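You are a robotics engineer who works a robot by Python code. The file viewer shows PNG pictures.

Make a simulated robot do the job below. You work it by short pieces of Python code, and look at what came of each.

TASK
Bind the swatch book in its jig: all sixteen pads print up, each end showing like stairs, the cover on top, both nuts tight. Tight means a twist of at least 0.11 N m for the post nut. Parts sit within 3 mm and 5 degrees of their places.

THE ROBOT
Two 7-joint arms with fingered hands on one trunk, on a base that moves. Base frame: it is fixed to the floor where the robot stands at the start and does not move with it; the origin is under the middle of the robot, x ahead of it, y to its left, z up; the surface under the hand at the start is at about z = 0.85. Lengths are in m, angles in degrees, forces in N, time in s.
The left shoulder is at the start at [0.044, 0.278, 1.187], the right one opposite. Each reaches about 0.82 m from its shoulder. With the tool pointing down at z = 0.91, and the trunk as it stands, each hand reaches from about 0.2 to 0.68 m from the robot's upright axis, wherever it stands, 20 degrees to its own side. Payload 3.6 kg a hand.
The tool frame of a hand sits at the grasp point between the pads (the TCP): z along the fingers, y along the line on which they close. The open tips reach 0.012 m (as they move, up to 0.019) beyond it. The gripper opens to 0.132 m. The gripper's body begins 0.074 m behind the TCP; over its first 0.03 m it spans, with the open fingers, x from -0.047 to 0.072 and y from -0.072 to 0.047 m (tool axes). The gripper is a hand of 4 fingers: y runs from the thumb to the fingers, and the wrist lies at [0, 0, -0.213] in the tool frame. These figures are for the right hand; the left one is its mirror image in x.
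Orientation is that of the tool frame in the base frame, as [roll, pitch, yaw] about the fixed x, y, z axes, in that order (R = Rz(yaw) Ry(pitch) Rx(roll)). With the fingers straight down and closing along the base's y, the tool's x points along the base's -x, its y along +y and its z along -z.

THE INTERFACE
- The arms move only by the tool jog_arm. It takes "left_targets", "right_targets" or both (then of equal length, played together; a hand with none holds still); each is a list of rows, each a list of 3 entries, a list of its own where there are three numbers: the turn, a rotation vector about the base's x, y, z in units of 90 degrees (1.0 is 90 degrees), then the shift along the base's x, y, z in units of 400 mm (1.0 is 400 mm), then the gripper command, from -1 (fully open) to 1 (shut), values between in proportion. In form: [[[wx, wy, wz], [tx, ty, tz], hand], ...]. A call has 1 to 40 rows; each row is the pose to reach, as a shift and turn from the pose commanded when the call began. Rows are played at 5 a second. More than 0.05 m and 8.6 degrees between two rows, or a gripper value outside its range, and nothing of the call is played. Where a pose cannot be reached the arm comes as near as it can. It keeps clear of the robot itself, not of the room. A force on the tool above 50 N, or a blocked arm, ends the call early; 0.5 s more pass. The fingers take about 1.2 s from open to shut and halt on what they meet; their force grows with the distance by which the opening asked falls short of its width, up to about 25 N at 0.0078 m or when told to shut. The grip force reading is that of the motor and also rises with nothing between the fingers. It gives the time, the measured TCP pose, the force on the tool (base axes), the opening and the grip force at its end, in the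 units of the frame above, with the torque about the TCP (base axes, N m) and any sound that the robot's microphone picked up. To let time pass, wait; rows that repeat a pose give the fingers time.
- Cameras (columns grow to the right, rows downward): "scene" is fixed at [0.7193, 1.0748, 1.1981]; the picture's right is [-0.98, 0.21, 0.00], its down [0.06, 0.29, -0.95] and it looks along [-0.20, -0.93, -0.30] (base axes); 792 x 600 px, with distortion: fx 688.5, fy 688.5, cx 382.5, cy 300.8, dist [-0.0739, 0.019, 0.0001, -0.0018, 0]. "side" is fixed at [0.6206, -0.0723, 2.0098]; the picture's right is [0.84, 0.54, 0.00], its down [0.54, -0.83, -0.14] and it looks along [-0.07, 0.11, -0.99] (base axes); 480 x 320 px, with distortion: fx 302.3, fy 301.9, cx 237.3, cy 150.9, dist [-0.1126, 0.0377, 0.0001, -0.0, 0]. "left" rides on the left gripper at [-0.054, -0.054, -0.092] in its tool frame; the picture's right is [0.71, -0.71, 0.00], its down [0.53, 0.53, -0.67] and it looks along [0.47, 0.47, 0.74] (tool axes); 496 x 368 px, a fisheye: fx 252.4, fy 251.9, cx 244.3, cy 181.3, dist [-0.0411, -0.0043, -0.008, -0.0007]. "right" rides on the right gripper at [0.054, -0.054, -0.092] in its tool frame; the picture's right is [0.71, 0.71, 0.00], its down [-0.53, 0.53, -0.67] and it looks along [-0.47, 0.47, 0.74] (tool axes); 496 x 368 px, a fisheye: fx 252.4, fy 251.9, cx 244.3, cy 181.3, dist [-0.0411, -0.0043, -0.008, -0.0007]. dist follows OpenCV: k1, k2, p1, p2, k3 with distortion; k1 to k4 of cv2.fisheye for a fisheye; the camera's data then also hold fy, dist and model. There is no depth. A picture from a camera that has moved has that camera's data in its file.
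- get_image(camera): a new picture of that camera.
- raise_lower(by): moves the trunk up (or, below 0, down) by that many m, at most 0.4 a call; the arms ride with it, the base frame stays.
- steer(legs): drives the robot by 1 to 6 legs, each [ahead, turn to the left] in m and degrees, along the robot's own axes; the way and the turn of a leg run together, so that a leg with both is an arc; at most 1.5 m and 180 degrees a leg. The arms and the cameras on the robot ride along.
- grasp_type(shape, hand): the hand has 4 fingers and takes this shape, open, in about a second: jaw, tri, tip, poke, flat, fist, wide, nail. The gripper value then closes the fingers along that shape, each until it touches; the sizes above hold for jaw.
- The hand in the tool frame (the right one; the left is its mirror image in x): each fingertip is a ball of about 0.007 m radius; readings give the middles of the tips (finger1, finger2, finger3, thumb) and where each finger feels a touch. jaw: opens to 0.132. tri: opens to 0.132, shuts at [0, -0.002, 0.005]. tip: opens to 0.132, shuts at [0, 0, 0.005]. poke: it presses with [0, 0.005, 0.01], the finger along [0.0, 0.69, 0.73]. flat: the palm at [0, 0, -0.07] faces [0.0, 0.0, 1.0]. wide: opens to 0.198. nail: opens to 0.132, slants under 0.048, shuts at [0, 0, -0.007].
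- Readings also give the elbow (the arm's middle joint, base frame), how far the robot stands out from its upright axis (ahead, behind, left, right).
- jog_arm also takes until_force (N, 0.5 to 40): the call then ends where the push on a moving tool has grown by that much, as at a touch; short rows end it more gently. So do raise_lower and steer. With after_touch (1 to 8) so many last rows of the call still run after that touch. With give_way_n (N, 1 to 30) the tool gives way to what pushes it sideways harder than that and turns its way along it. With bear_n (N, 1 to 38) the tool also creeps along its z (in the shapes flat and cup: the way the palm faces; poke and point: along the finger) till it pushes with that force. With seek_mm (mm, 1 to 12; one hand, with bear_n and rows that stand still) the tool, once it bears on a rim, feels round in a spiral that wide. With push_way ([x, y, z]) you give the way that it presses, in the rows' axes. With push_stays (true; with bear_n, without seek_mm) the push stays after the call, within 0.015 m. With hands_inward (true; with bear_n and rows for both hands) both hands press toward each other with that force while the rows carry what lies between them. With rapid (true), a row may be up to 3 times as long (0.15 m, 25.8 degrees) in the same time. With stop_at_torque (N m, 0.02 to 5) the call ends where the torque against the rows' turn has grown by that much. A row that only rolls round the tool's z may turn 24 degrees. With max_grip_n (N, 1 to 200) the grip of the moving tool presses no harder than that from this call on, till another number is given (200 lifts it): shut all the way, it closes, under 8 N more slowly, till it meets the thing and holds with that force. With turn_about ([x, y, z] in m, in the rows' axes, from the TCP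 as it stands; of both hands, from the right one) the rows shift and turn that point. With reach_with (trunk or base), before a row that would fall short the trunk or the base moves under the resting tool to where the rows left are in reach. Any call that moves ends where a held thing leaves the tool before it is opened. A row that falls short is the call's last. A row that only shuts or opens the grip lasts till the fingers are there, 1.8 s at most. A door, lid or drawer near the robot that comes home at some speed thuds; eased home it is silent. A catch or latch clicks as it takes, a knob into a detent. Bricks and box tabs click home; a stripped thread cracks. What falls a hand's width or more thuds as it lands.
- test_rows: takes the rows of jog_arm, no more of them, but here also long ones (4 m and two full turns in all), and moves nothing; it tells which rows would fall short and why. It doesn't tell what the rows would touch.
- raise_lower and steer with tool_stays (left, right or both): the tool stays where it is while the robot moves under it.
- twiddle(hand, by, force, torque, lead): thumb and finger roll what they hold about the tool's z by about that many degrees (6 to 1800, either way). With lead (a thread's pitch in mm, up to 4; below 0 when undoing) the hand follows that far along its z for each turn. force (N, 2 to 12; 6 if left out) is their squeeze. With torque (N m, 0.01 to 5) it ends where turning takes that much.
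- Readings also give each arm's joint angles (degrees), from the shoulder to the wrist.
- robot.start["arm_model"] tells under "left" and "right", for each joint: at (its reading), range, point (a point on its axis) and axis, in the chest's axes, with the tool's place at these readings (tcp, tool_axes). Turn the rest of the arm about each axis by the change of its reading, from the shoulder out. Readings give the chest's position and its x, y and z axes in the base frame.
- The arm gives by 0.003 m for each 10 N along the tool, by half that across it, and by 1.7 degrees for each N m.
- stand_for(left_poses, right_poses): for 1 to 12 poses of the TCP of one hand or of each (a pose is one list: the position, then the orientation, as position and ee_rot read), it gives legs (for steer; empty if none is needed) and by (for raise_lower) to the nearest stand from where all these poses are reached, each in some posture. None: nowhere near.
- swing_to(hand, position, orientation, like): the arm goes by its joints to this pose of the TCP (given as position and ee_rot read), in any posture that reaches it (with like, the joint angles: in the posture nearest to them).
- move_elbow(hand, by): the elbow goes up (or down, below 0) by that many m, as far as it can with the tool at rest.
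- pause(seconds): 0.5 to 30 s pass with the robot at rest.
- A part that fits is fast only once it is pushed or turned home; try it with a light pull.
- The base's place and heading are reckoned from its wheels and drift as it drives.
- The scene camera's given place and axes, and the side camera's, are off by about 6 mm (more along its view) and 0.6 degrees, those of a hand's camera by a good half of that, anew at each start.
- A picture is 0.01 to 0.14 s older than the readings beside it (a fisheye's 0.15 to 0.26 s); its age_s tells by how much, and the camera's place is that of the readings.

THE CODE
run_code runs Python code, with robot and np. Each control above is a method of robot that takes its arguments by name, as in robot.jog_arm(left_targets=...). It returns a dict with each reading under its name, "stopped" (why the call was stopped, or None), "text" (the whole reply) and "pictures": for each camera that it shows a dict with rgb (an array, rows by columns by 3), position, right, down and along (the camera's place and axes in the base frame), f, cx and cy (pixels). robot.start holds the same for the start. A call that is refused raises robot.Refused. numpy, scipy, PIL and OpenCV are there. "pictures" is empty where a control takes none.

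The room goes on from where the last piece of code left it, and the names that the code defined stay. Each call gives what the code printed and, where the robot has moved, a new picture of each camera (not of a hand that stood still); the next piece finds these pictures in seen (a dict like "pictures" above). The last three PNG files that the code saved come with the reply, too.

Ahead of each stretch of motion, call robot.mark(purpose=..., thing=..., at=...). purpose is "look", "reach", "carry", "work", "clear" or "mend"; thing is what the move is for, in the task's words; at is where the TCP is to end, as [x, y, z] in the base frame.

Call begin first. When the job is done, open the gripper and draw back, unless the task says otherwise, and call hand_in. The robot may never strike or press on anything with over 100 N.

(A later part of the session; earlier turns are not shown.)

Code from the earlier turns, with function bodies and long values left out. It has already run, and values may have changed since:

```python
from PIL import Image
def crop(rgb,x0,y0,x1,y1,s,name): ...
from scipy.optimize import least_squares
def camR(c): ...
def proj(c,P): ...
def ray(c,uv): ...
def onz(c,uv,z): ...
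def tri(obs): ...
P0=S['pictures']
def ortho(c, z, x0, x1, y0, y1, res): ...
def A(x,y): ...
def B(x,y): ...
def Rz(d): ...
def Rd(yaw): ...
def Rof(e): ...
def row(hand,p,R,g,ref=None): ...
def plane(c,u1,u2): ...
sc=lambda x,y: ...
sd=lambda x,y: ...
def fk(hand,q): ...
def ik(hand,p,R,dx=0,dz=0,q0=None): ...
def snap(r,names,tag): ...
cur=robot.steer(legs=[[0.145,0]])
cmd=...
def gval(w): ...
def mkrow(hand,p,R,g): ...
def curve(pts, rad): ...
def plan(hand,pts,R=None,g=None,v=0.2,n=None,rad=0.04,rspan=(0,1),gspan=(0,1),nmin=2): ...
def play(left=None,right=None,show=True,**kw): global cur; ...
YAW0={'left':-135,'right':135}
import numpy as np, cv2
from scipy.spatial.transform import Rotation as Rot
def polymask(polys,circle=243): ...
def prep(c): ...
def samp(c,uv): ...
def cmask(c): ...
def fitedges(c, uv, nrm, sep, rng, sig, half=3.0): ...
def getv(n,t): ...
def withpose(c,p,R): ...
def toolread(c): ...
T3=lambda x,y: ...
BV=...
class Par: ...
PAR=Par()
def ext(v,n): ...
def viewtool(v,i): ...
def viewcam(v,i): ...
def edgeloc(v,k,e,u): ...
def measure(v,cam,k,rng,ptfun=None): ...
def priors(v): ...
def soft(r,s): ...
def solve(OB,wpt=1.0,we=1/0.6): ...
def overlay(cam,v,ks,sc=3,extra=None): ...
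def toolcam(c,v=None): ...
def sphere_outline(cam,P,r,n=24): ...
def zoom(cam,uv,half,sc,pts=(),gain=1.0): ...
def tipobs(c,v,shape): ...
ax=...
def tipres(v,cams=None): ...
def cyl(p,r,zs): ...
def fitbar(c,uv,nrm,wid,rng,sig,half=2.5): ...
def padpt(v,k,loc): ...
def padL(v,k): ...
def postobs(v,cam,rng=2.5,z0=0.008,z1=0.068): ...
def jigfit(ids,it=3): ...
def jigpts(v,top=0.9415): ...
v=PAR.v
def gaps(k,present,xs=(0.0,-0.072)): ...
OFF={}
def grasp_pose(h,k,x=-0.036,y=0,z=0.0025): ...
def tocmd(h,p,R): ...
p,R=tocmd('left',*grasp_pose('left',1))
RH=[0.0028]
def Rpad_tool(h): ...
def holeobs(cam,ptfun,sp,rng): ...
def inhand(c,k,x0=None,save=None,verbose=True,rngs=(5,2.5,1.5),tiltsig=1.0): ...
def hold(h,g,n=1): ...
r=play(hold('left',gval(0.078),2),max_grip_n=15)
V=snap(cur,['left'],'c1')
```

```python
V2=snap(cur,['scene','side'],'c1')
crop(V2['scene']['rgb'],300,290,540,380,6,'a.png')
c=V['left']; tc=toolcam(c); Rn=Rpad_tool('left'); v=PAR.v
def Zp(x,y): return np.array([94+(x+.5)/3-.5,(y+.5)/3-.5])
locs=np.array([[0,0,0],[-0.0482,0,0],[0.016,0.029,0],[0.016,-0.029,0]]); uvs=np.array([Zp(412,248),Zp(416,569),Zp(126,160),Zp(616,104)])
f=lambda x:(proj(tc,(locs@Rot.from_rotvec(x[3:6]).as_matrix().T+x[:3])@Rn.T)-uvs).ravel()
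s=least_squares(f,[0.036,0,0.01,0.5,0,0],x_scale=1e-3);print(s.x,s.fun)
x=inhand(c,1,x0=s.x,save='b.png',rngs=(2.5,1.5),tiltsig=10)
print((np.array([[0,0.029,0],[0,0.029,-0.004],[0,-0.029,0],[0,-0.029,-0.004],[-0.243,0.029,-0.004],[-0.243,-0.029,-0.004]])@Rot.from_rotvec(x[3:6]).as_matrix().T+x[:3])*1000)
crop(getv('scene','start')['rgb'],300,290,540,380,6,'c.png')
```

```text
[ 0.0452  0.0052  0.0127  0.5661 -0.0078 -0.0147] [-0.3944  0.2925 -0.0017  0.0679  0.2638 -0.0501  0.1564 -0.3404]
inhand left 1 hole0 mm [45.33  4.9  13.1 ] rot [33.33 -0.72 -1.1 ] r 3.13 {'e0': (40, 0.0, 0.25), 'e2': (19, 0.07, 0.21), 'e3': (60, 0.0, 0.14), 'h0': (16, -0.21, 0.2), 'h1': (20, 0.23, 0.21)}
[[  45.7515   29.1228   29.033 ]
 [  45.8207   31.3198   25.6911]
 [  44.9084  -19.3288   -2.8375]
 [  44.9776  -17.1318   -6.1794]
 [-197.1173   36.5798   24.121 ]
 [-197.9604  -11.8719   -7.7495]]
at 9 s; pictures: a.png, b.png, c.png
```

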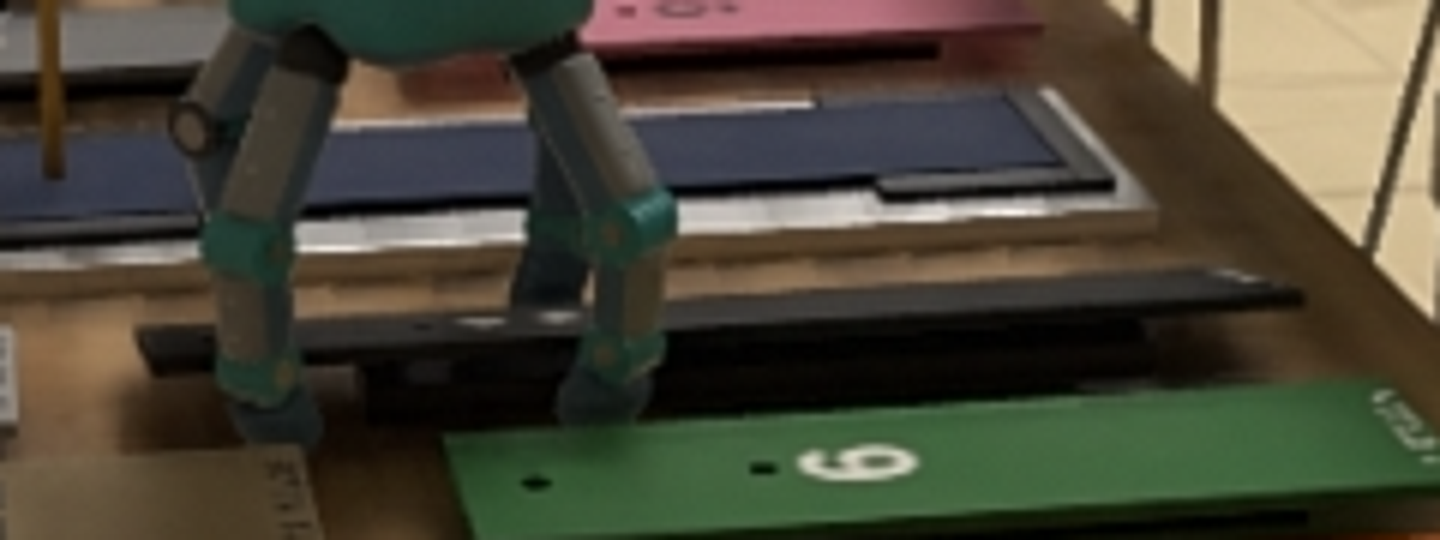

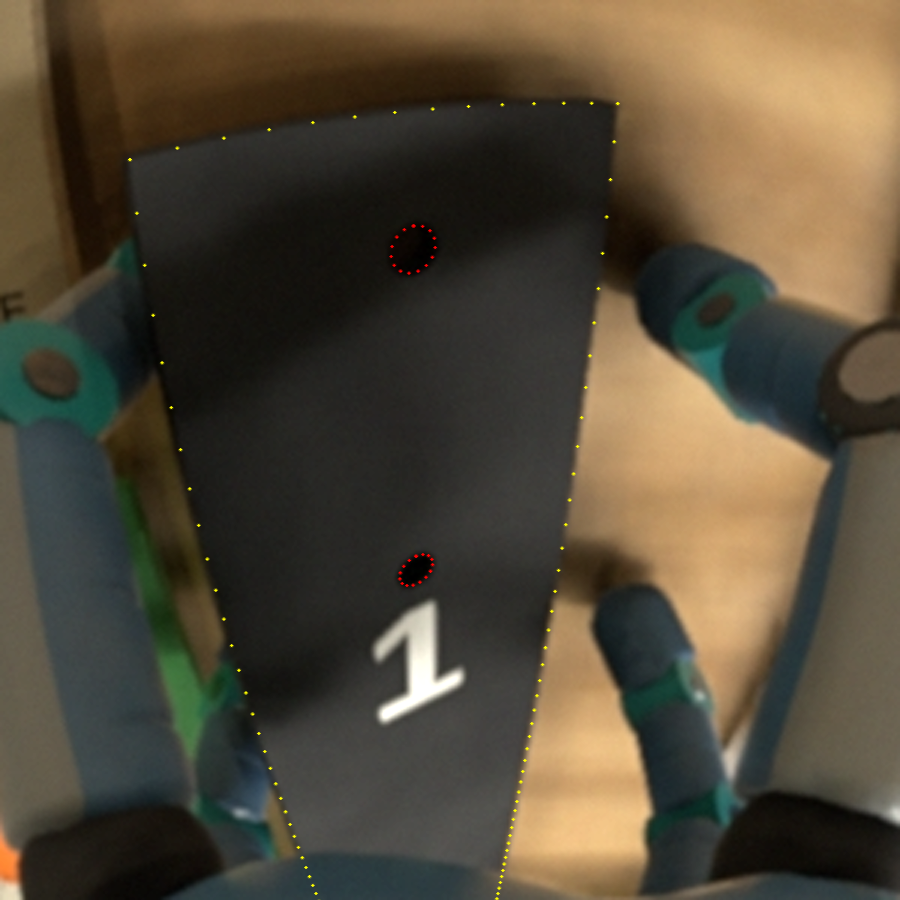

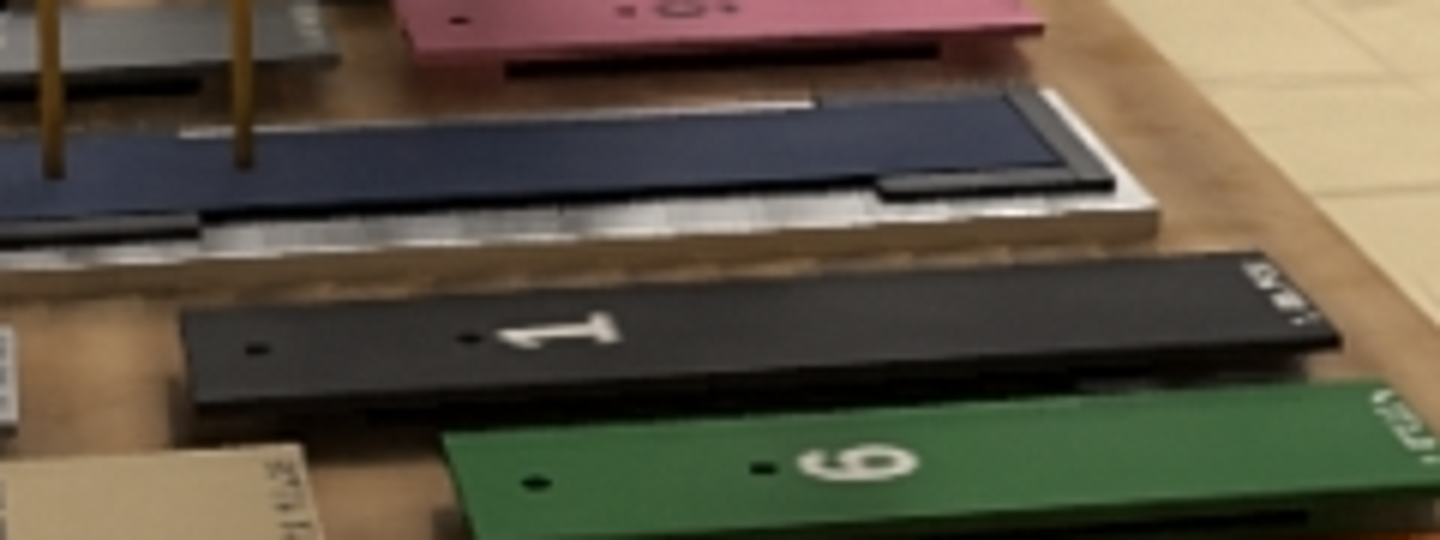

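```python
def elev(cam,k,side,x0,x1,z0,z1,res=0.0001,y=None):
    # rectified view of the vertical plane through a pad's long edge
    xs=np.arange(x0,x1,-res*2); zs=np.arange(z1,z0,-res); Z,X=np.meshgrid(zs,xs,indexing='ij')
    Pw=padpt(PAR.v,k,np.stack([X.ravel(),np.full(X.size,side*0.029 if y is None else y),Z.ravel()],1))
    im=samp(cam,proj(cam,Pw)).reshape(Z.shape+(3,)); return zs,im
cs=viewcam(PAR.v,0); ims=[]
import matplotlib; matplotlib.use('Agg'); import matplotlib.pyplot as plt
fig,ax=plt.subplots(2,3,figsize=(15,9))
for a,(k,cam,sd_) in zip(ax.ravel(),[(13,cs,1),(4,cs,1),(7,cs,1),(10,cs,1),(11,cs,1),(9,viewcam(PAR.v,6),1)]):
    zs,im=elev(cam,k,sd_,-0.03,-0.1,-0.022,0.004); pr=im.mean(1)
    for i,cn in enumerate('rgb'): a.plot(zs*1000,pr[:,i],cn)
    a.set_title(str(k)); a.grid(True); a.set_xticks(range(-22,5,2))
plt.tight_layout();plt.savefig('a.png',dpi=80);plt.close()
crop(P0['scene']['rgb'],190,420,420,490,7,'b.png')
crop(P0['scene']['rgb'],180,305,300,350,12,'c.png')
```

```text
Traceback (most recent call last):
  File "code18", line 8, in <module>
    import matplotlib; matplotlib.use('Agg'); import matplotlib.pyplot as plt
    ^^^^^^^^^^^^^^^^^
ModuleNotFoundError: No module named 'matplotlib'
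at 9 s; pictures: none, as the robot has not moved
```

```python
for (k,cam,sd_) in [(13,cs,1),(4,cs,1),(7,cs,1),(10,cs,1),(11,cs,1),(9,viewcam(PAR.v,6),1)]:
    zs,im=elev(cam,k,sd_,-0.03,-0.1,-0.009,0.003,res=0.0005); pr=(im.mean(1)*255).round().astype(int)
    print(k); print(' z',(zs*1000).round(1)); print(pr.T)
crop(P0['scene']['rgb'],190,420,420,490,7,'b.png')
crop(P0['scene']['rgb'],180,305,300,350,12,'c.png')
```

```text
13
 z [ 3.   2.5  2.   1.5  1.   0.5  0.  -0.5 -1.  -1.5 -2.  -2.5 -3.  -3.5 -4.  -4.5 -5.  -5.5 -6.  -6.5 -7.  -7.5 -8.  -8.5]
[[178 178 180 185 184 164 126  88  67  63  66  69  68  63  54  47  44  44  46  46  46  46  45  45]
 [168 168 170 176 174 154 116  77  55  51  54  56  55  50  42  35  32  32  34  34  34  34  33  33]
 [155 155 158 163 162 141 102  63  41  37  40  42  41  37  29  22  18  19  21  21  21  21  20  20]]
4
 z [ 3.   2.5  2.   1.5  1.   0.5  0.  -0.5 -1.  -1.5 -2.  -2.5 -3.  -3.5 -4.  -4.5 -5.  -5.5 -6.  -6.5 -7.  -7.5 -8.  -8.5]
[[92 91 92 92 90 83 71 58 51 48 47 46 42 35 26 16 10  6  5  4  4  6  9 15]
 [30 30 31 33 33 28 19 10  6  6  8 10 10  8  4  1  0  0  0  0  0  0  1  4]
 [26 26 27 29 29 24 15  6  2  2  5  6  7  5  3  0  0  0  0  0  0  0  0  2]]
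7
 z [ 3.   2.5  2.   1.5  1.   0.5  0.  -0.5 -1.  -1.5 -2.  -2.5 -3.  -3.5 -4.  -4.5 -5.  -5.5 -6.  -6.5 -7.  -7.5 -8.  -8.5]
[[149 149 150 152 149 135 111  86  69  63  63  63  60  54  43  31  21  17  20  27  36  42  44  44]
 [ 78  78  81  84  83  73  54  33  20  17  20  23  24  21  15   7   1  -1   2   7  13  17  17  15]
 [ 40  41  44  48  50  42  26   9  -1  -2   2   6   8   7   4   1  -1  -1   0   2   5   6   6   4]]
10
 z [ 3.   2.5  2.   1.5  1.   0.5  0.  -0.5 -1.  -1.5 -2.  -2.5 -3.  -3.5 -4.  -4.5 -5.  -5.5 -6.  -6.5 -7.  -7.5 -8.  -8.5]
[[ 52  52  53  57  58  54  41  24  12   9  11  16  19  18  13   7   3   2   3   4   5   5   6   6]
 [100 100 101 103 102  95  78  57  40  33  33  35  35  32  24  15   8   4   4   4   4   4   4   5]
 [ 96  96  97  98  98  90  73  51  35  27  27  29  29  26  19  11   5   2   2   3   3   3   3   4]]
11
 z [ 3.   2.5  2.   1.5  1.   0.5  0.  -0.5 -1.  -1.5 -2.  -2.5 -3.  -3.5 -4.  -4.5 -5.  -5.5 -6.  -6.5 -7.  -7.5 -8.  -8.5]
[[167 168 171 173 166 146 115  82  58  46  44  46  46  41  30  18   8   3   4  11  24  40  55  63]
 [145 146 150 152 147 128  98  66  44  34  33  36  37  33  24  13   4   1   5  16  33  55  76  92]
 [110 112 116 119 116  99  72  43  23  15  16  21  23  21  14   6   0  -2   1  11  28  49  71  86]]
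9
 z [ 3.   2.5  2.   1.5  1.   0.5  0.  -0.5 -1.  -1.5 -2.  -2.5 -3.  -3.5 -4.  -4.5 -5.  -5.5 -6.  -6.5 -7.  -7.5 -8.  -8.5]
[[100  99  98  97  97  96  95  94  94  93  92  92  91  91  90  90  89  89  88  88  88  87  87  86]
 [ 94  94  93  93  92  92  91  90  90  89  89  88  87  87  86  86  85  85  85  84  84  83  83  82]
 [ 84  84  83  82  81  81  80  80  79  78  78  77  77  76  75  75  75  74  74  73  73  72  72  71]]
at 9 s; pictures: b.png, c.png
```

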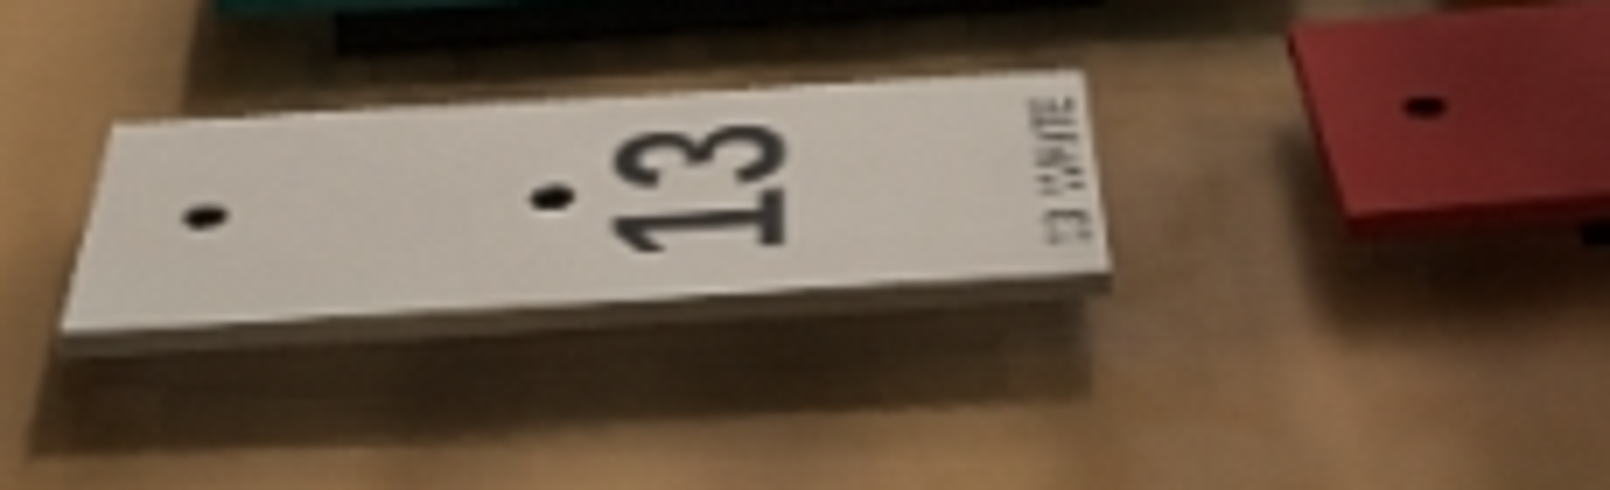

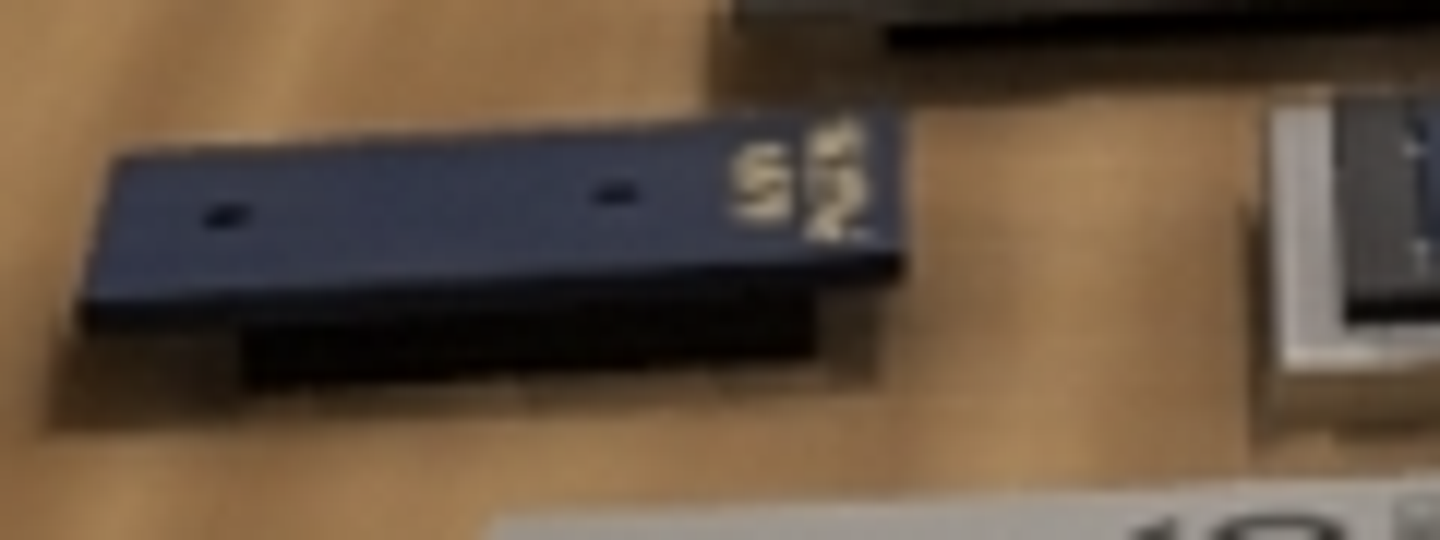

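```python
cams=[viewcam(PAR.v,i) for i in range(len(BV))]
def patch(cam,x0,x1,y0,y1,z,res=0.001):
    X,Y=np.meshgrid(np.arange(x0,x1,res),np.arange(y0,y1,res),indexing='ij')
    return samp(cam,proj(cam,np.stack([X.ravel(),Y.ravel(),0*X.ravel()+z],1))).reshape(X.shape+(3,))
def hp(a):
    a=np.log(a.sum(-1)); return cv2.GaussianBlur(a,(0,0),1.5)-cv2.GaussianBlur(a,(0,0),8)
for (i,j,box) in [(7,1,(0.76,0.86,-0.33,-0.22)),(7,0,(0.76,0.86,-0.33,-0.22))]:
    print(i,j,[(round(z,3),np.corrcoef(hp(patch(cams[i],*box,z)).ravel(),hp(patch(cams[j],*box,z)).ravel())[0,1].round(3).item()) for z in np.arange(0.840,0.857,0.002).tolist()])
# jig plate's corners: top and bottom edge as seen by the scene camera
def toPad(k,P):
    a=PAR.v['pad',k]; d=np.atleast_2d(P)[:,:2]-a[:2]; c_,s_=np.cos(a[2]),np.sin(a[2]); return np.stack([c_*d[:,0]+s_*d[:,1],-s_*d[:,0]+c_*d[:,1]],1)*1000
c6=lambda x,y:[300+(x+.5)/6-.5,290+(y+.5)/6-.5]
for z in(0.8465,0.8485): print(z,'riser1 bottom',toPad(1,onz(cams[0],[c6(370,423),c6(1140,378)],z)))
cs2=withpose(V2['scene'],cams[0]['position'],camR(cams[0]))
im=zoom(cs2,(425,345),70,10,[],2.5)[400:1100]; Image.fromarray(im).save('a.png')
im=zoom(V['left'],(244,170),170,3,[],3.0); Image.fromarray(im).save('b.png')
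im=zoom(cams[0],(280,315),50,12,[],2.0)[350:950]; Image.fromarray(im).save('c.png')
```

```text
7 1 [(0.84, 0.16), (0.842, 0.399), (0.844, 0.624), (0.846, 0.787), (0.848, 0.848), (0.85, 0.794), (0.852, 0.647), (0.854, 0.448), (0.856, 0.239)]
7 0 [(0.84, 0.621), (0.842, 0.716), (0.844, 0.793), (0.846, 0.838), (0.848, 0.843), (0.85, 0.804), (0.852, 0.735), (0.854, 0.637), (0.856, 0.527)]
0.8465 riser1 bottom [[ -24.3421    8.5704]
 [-203.6826    8.5507]]
0.8485 riser1 bottom [[ -23.8157   13.4496]
 [-202.1384   13.4299]]
at 9 s; pictures: a.png, b.png, c.png
```

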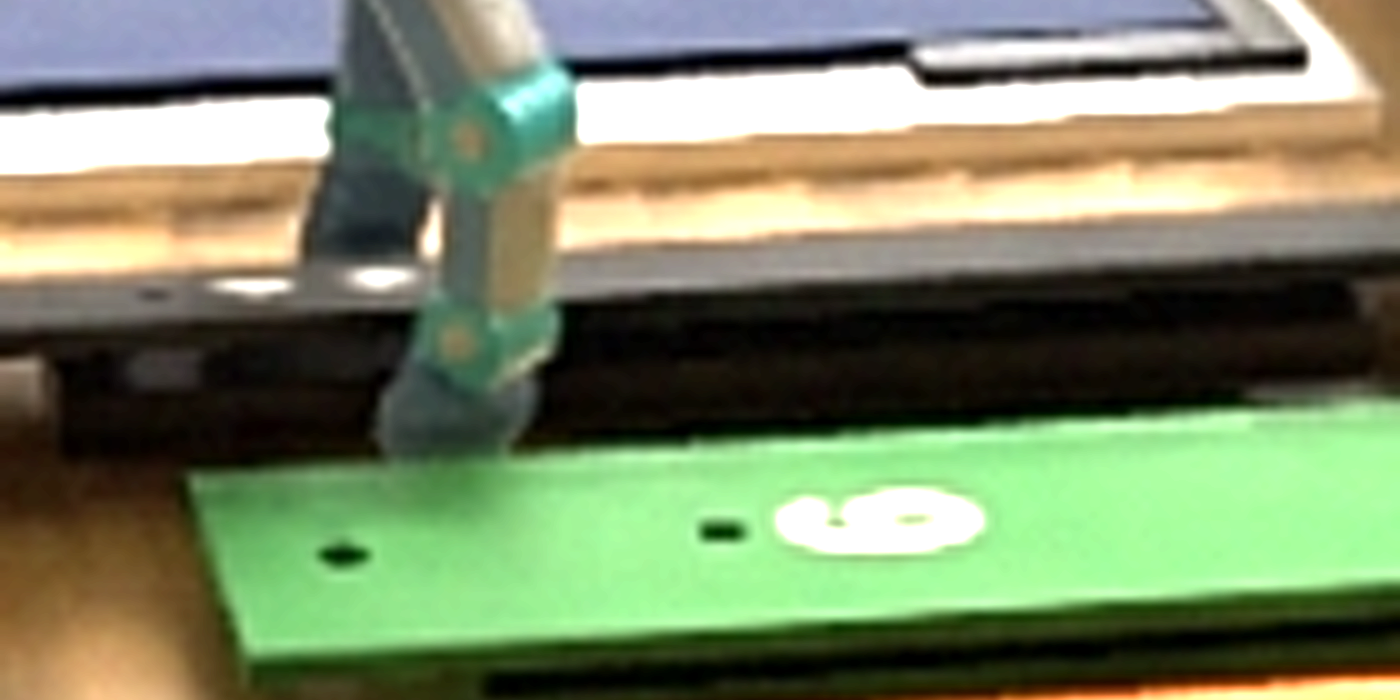

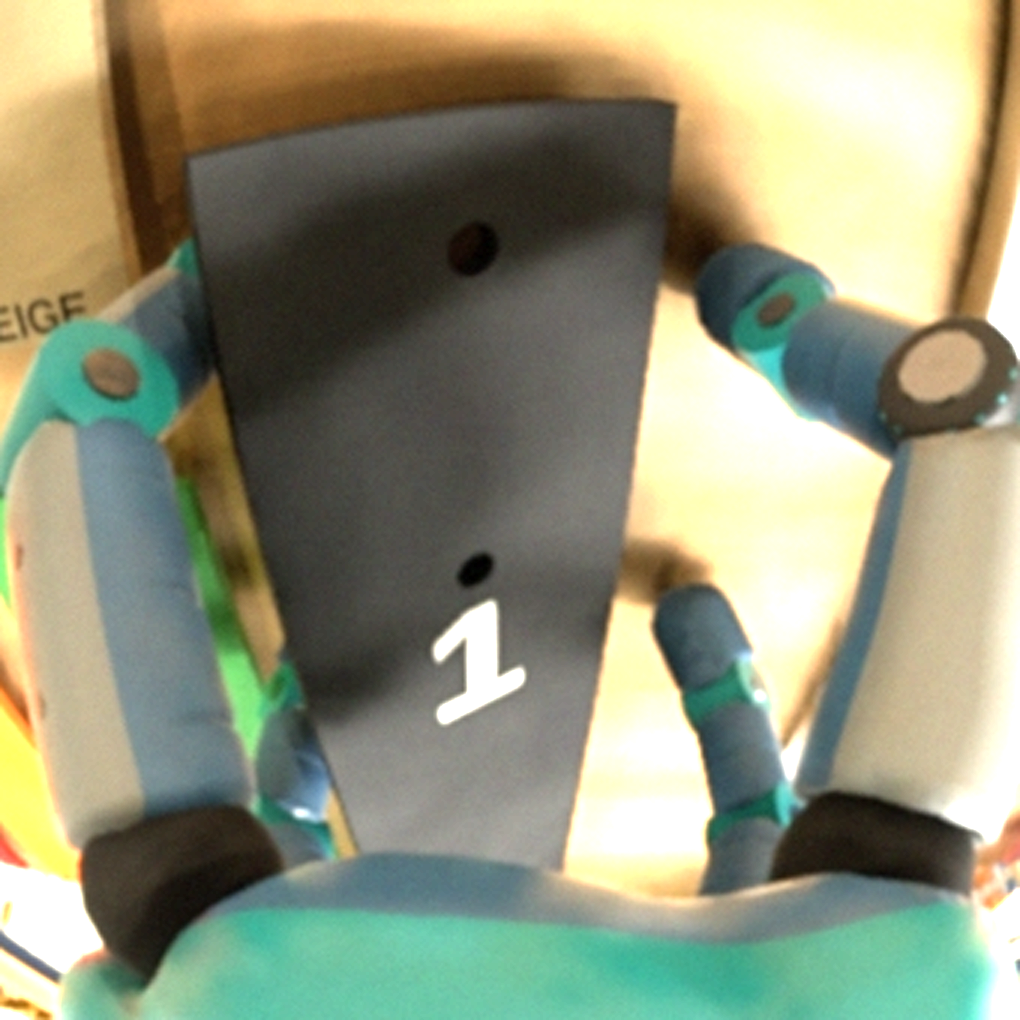

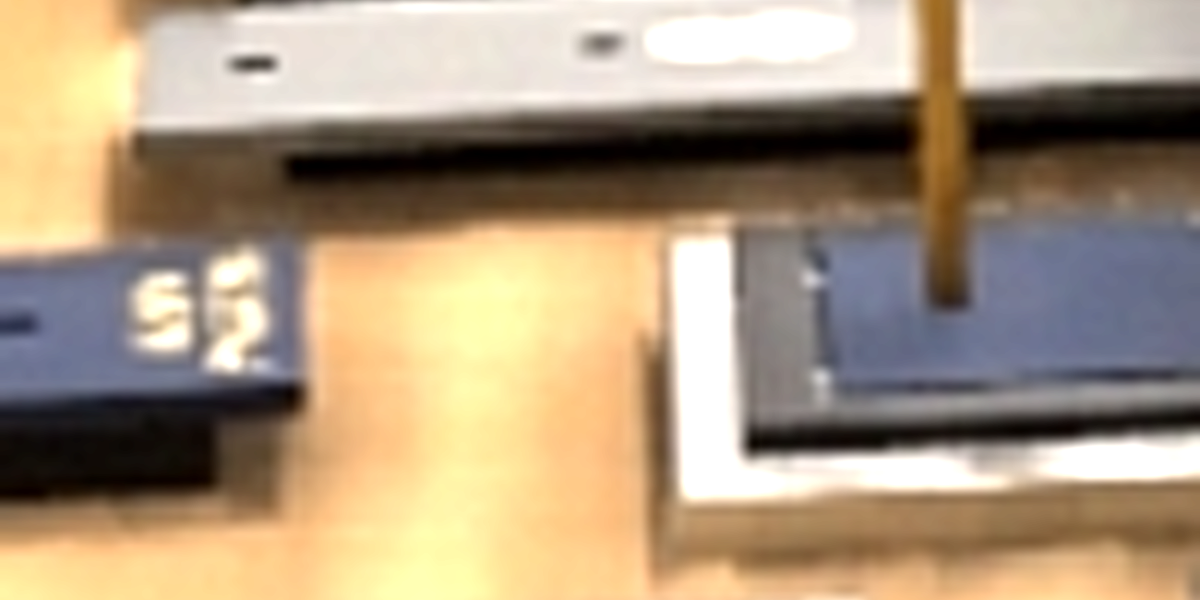

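```python
robot.mark(purpose='mend',thing='pad 1',at=[0.549,0.226,0.865])
cmd['left']['g']=gval(0.078)
ux=Rz(-3.5)@np.array([1,0,0.]); uy=Rz(-3.5)@np.array([0,1,0.])
p0=cmd['left']['p'].copy()
L=[(p0-ux*0.015*u,cmd['left']['R'],gval(0.078+0.032*u)) for u in np.linspace(0,1,9)[1:]]
r=play(L)
V=snap(cur,['left','scene'],'m1')
Image.fromarray(zoom(V['left'],(244,170),170,3,[],2.0)).save('a.png');crop(V['scene']['rgb'],300,290,540,380,6,'b.png')
```

```text
left t 11.2 cmd [0.5487 0.2263 0.8651] meas [0.5478, 0.2257, 0.8654] [179.9, -0.1, -138.4] F [1.2, -0.3, 0.1] T [-0.01, -0.02, 0.01] w 0.1065 0.0
["left joints allow a turn about the tool's z of: [190.0, -160.0]"]
at 11 s; pictures: scene, left, side, a.png, b.png
```

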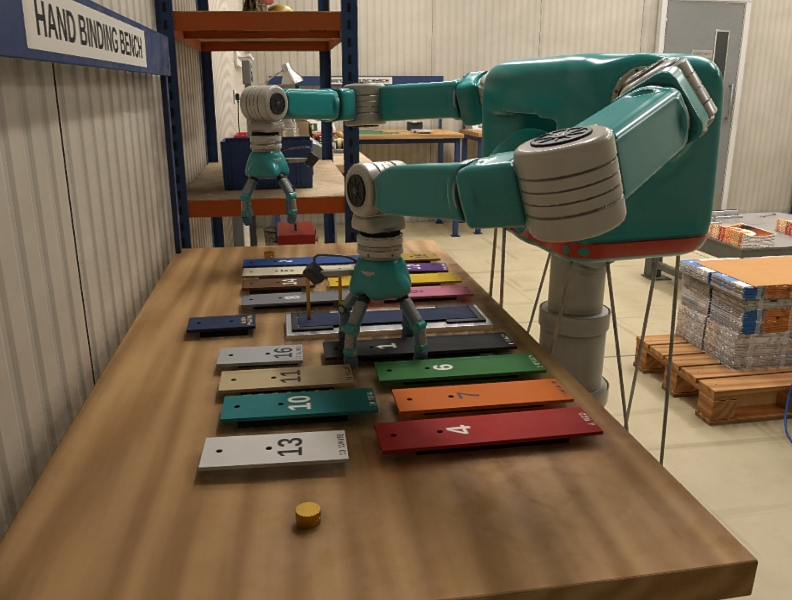

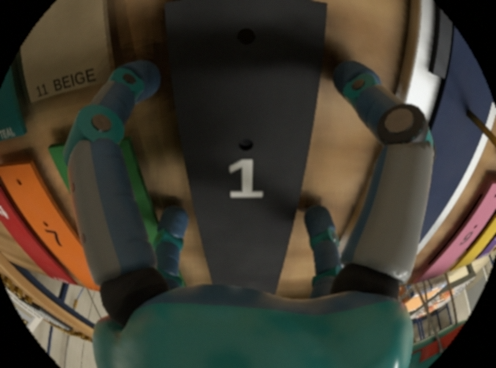

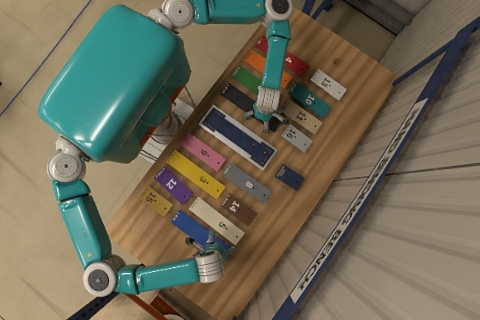

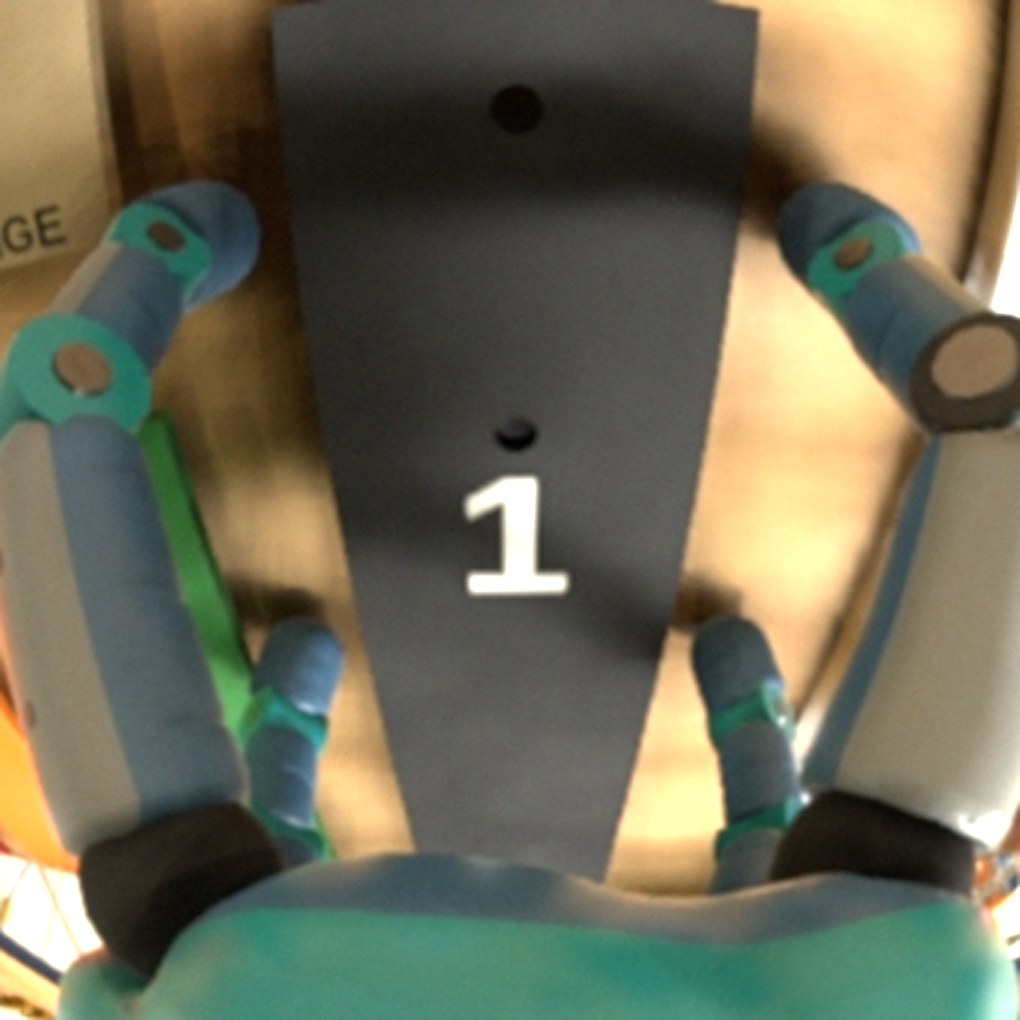

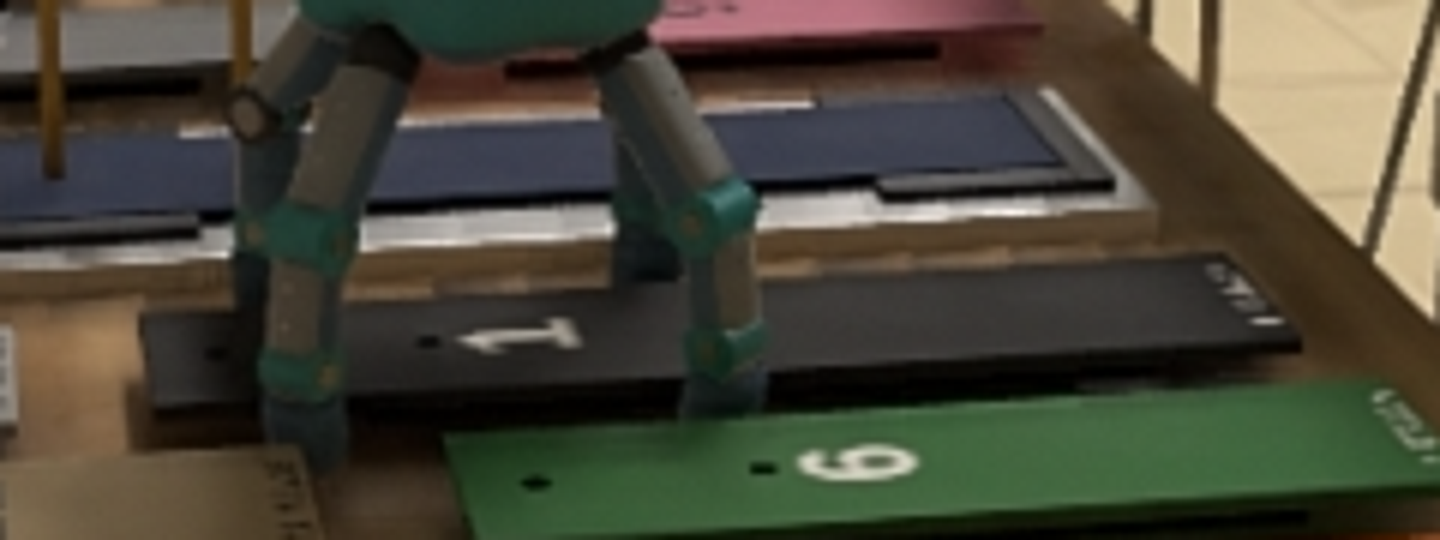

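```python
x=inhand(V['left'],1,x0=np.array([0.060,0,-0.0025,0,0,0]))
print(cur['left_fingertips'])
robot.mark(purpose='mend',thing='pad 1 (feel the bench height beside it)',at=[0.548,0.226,0.860])
p0=cmd['left']['p'].copy()
L=[(p0-[0,0,0.0005*i],cmd['left']['R'],cmd['left']['g']) for i in range(1,17)]
r=play(L,until_force=2.0);print(r['text'])
V=snap(cur,['left'],'touch'); x=inhand(V['left'],1,x0=np.array([0.060,0,0.002,0,0,0]),save='a.png'); print(toolread(V['left'])[0])
```

```text
inhand left 1 hole0 mm [59.43  0.16 -0.87] rot [ 0.24 -0.45 -0.02] r 3.2 {'e2': (33, -0.03, 0.14), 'e3': (47, -0.0, 0.12), 'h0': (14, 0.06, 0.39), 'h1': (20, 0.0, 0.84)}
[[-0.0611, 0.0004, 0.0051], [-0.0003, 0.061, 0.0051], [0.0615, 0.0005, 0.005], [-0.0002, -0.0613, 0.0052]]
left t 13.3 cmd [0.5476 0.2246 0.8615] meas [0.5476, 0.2246, 0.8615] [179.9, -0.1, -138.4] F [0.3, 0.0, 2.8] T [0.0, -0.02, -0.03] w 0.1069 0.1
STOPPED stopped in row 8 (left hand): the force on the tool changed by as much as was asked; the commanded pose now lies on the row's line, as far along as the tool got
['left_touch: [[-0.0659, -0.0009, 0.0117], [0.0002, 0.0655, 0.0117], [0.0653, -0.0008, 0.0119], -]', "left joints allow a turn about the tool's z of: [190.0, -160.0]", "stopped in row 8 (left hand): the force on the tool changed by as much as was asked; the commanded pose now lies on the row's line, as far along as the tool got"]
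clock: 13.3
left_position: [0.5476, 0.2246, 0.8615]
left_ee_rot: [179.9, -0.1, -138.4]
left_force: [0.3, 0.0, 2.8]
left_wrist_torque: [0.0, -0.02, -0.03]
left_grip_width: 0.1069
left_gripper_force: 0.1
left_shape: jaw
left_fingertips: [[-0.0624, -0.0001, 0.0048], [-0.0003, 0.061, 0.0051], [0.062, 0.0005, 0.0048], [-0.0002, -0.0613, 0.0052]]
left_touch: [[-0.0659, -0.0009, 0.0117], [0.0002, 0.0655, 0.0117], [0.0653, -0.0008, 0.0119], -]
left_joint angles: [60.2, 55.7, -68.2, 112.8, -105.2, 84.2, 19.9]
left_elbow: [0.415, 0.4805, 1.1115]
right_position: [0.6683, -0.2845, 0.9603]
right_ee_rot: [-179.9, 0.0, 132.6]
right_force: [0.2, -0.3, 0.2]
right_wrist_torque: [-0.03, -0.01, 0.01]
right_grip_width: 0.0976
right_gripper_force: 0.0
right_shape: jaw
right_fingertips: [[0.0572, 0.0005, 0.0055], [-0.0005, 0.0568, 0.005], [-0.0569, -0.0004, 0.0049], [0.0003, -0.056, 0.0054]]
right_joint angles: [72.1, 55.2, -62.2, 85.6, 86.1, -92.3, 1.5]
right_elbow: [0.4356, -0.461, 1.1653]
left joints allow a turn about the tool's z of: [190.0, -160.0]
trunk travel left (down, up): [-0.449, 0.227]
robot x, y, heading: [0.1455, -0.0, 0.1]
stands out: [0.584, 0.26, 0.542, 0.532]
chest position: [0.1496, -0.002, 1.1706]
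chest axes: [[0.9998, 0.0002, -0.0221], [-0.0002, 1.0, 0.0001], [0.0221, -0.0001, 0.9998]]
stopped in row 8 (left hand): the force on the tool changed by as much as was asked; the commanded pose now lies on the row's line, as far along as the tool got
inhand left 1 hole0 mm [60.02  0.37  1.99] rot [ 0.47 -0.45 -0.02] r 3.16 {'e2': (31, -0.08, 0.15), 'e3': (47, -0.02, 0.08), 'h0': (13, -0.07, 0.3), 'h1': (20, 0.18, 0.34)}
[0.5472 0.2248 0.861 ]
at 13 s; pictures: scene, left, side, a.png
```

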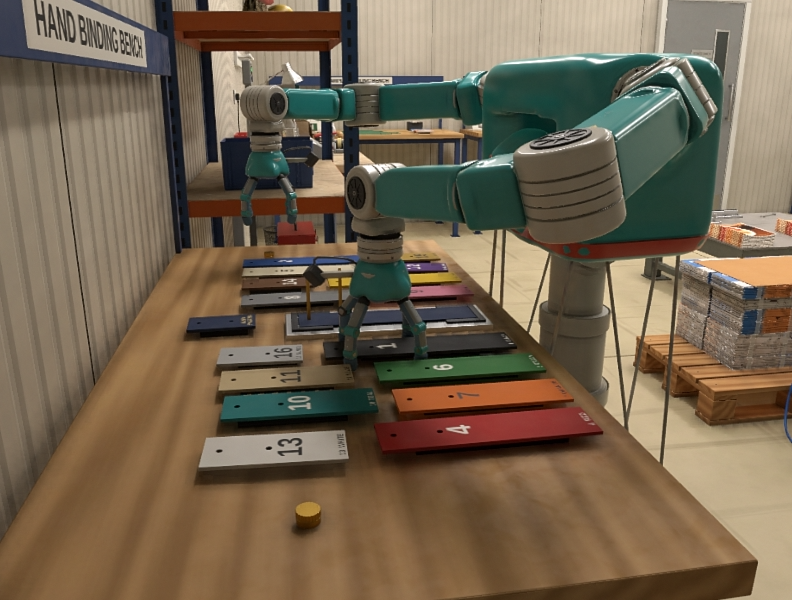

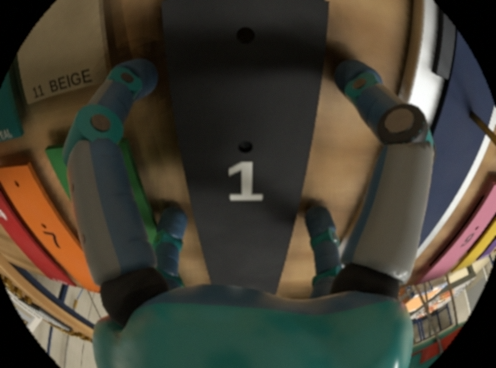

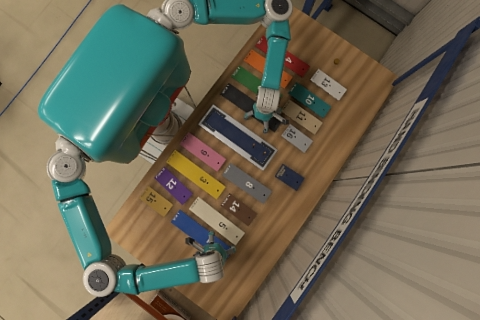

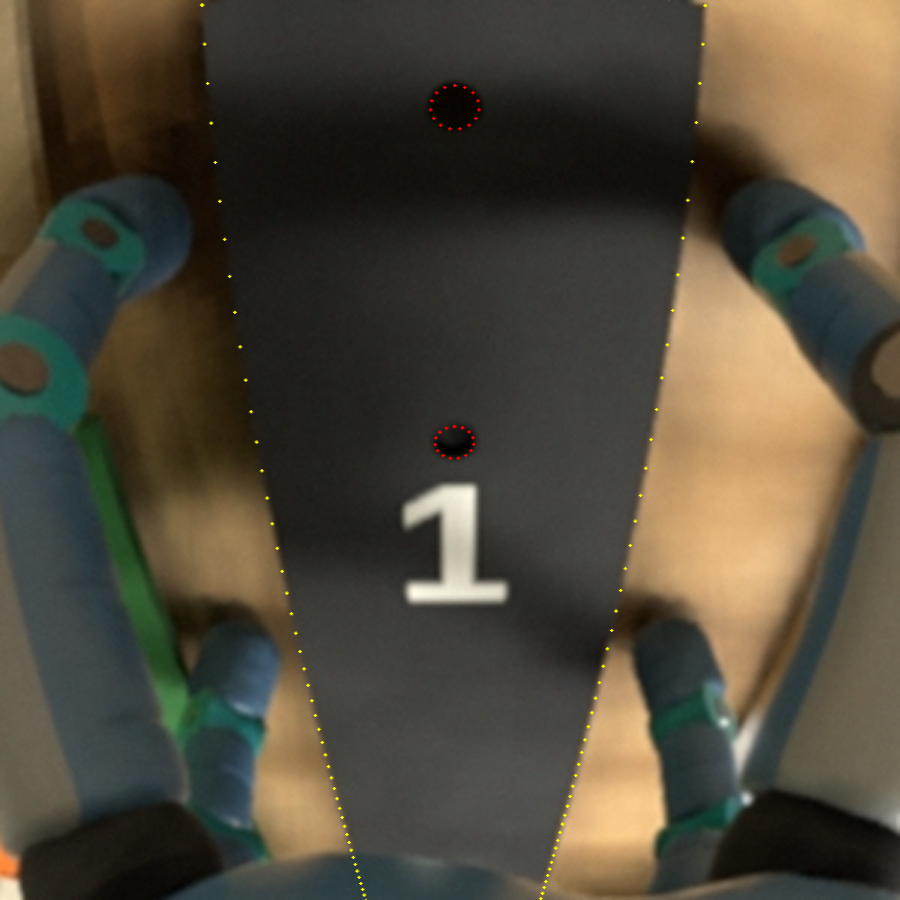

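```python
robot.mark(purpose='mend',thing='pad 1',at=[0.572,0.224,0.8675])
p0=cmd['left']['p'].copy(); p1=p0+ux*0.024+uy*0.0004+[0,0,0.0061]
r=play(plan('left',[p0+[0,0,0.0061],p1],None,gval(0.097),n=5,rad=0.005))
V=snap(cur,['left'],'g1b'); x=inhand(V['left'],1,x0=np.array([0.036,0,-0.0043,0,0,0]),save='a.png'); print(toolread(V['left'])[0],cur['left_fingertips'])
```

```text
left t 14.7 cmd [0.5716 0.2235 0.8676] meas [0.5708, 0.2241, 0.8687] [179.9, -0.1, -138.4] F [0.0, -0.1, 0.8] T [-0.01, 0.05, -0.01] w 0.0924 0.0
["left joints allow a turn about the tool's z of: [190.0, -170.0]"]
inhand left 1 hole0 mm [38.1  -1.28 -3.46] rot [ 0.35 -0.43 -0.82] r 3.03 {'e0': (11, 0.02, 0.16), 'e2': (30, -0.02, 0.15), 'e3': (39, 0.01, 0.12), 'h0': (20, -0.02, 0.09), 'h1': (20, 0.03, 0.13)}
[0.5719 0.2237 0.8679] [[-0.0529, 0.0006, 0.0049], [0.0002, 0.0526, 0.005], [0.0539, 0.0001, 0.0047], [0.0003, -0.0535, 0.0044]]
at 15 s; pictures: scene, left, side, a.png
```

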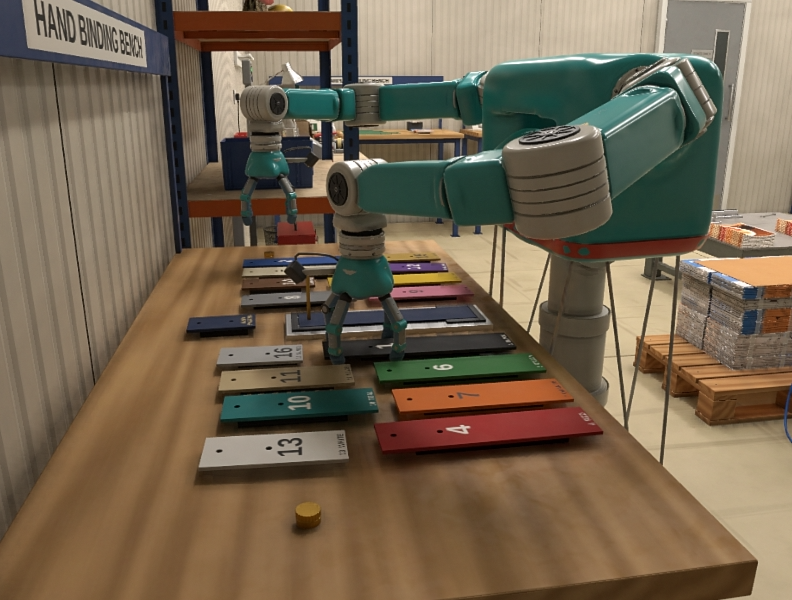

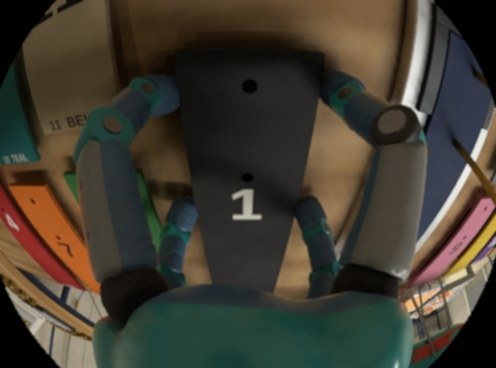

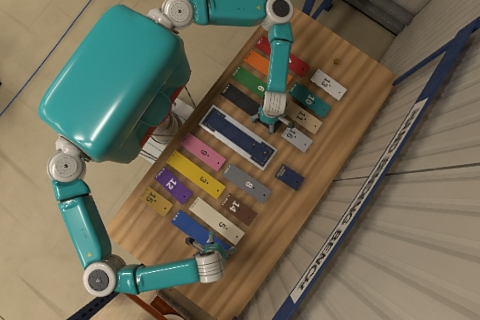

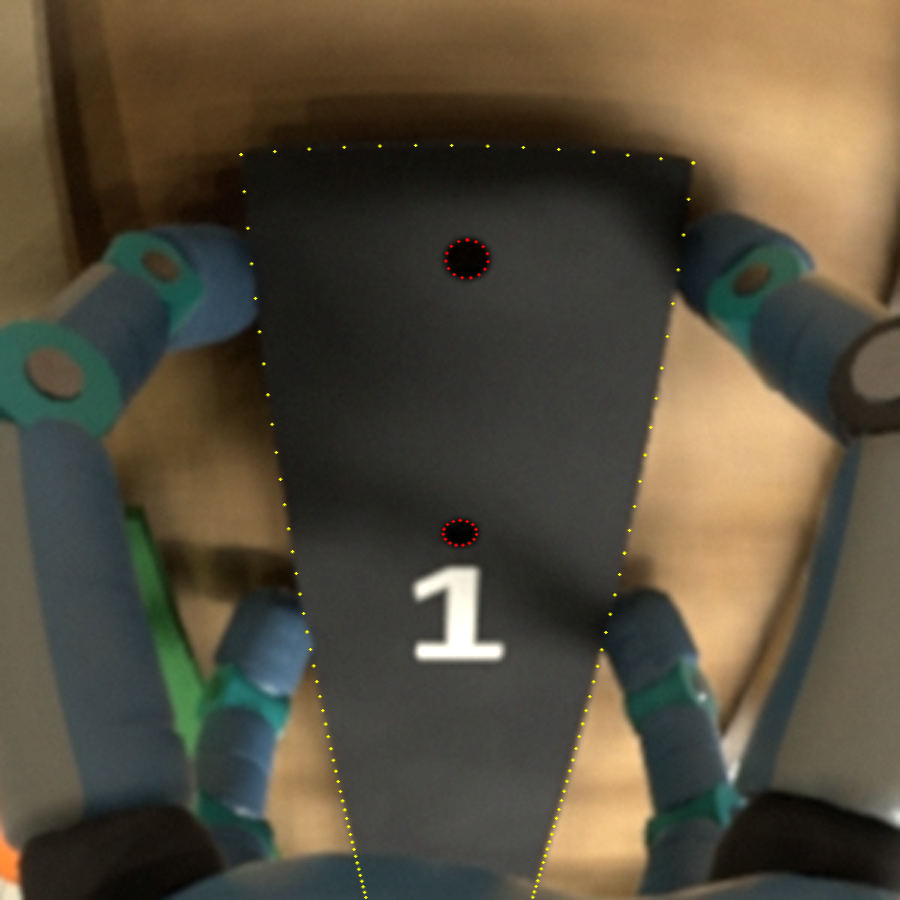

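```python
r=play(hold('left',gval(0.086),2),max_grip_n=5);print({k:r[k] for k in r if k.startswith('left_') and ('touch' in k or 'tips' in k)})
V=snap(cur,['left'],'c1b'); x=inhand(V['left'],1,x0=np.array([0.038,0,-0.0037,0,0,0]),save='a.png')
```

```text
left t 16.0 cmd [0.5716 0.2235 0.8676] meas [0.5708, 0.2242, 0.8688] [179.9, -0.1, -138.4] F [0.2, 0.2, 0.3] T [-0.01, -0.02, -0.01] w 0.0842 1.2
['left_mean force: [0.16, 0.21, 0.12]', 'left_touch: [[-0.0446, -0.0033, 0.0051], [0.0043, 0.0455, 0.0048], [0.0452, 0.0037, 0.0045], [-0.0035, -0.0456, 0.0053]]', 'right_mean force: [-0.16, -0.11, 0.16]', "left joints allow a turn about the tool's z of: [190.0, -170.0]"]
{'left_fingertips': [[-0.0482, -0.0004, 0.005], [0.0003, 0.0483, 0.005], [0.049, 0.0004, 0.0055], [0.0, -0.0493, 0.0058]], 'left_touch': [[-0.0446, -0.0033, 0.0051], [0.0043, 0.0455, 0.0048], [0.0452, 0.0037, 0.0045], [-0.0035, -0.0456, 0.0053]]}
inhand left 1 hole0 mm [37.58 -0.54 -4.18] rot [ 0.49 -0.4  -0.36] r 3.0 {'e0': (11, 0.02, 0.23), 'e2': (29, -0.02, 0.14), 'e3': (38, -0.01, 0.11), 'h0': (20, -0.07, 0.11), 'h1': (20, 0.09, 0.12)}
at 16 s; pictures: scene, left, side, a.png
```

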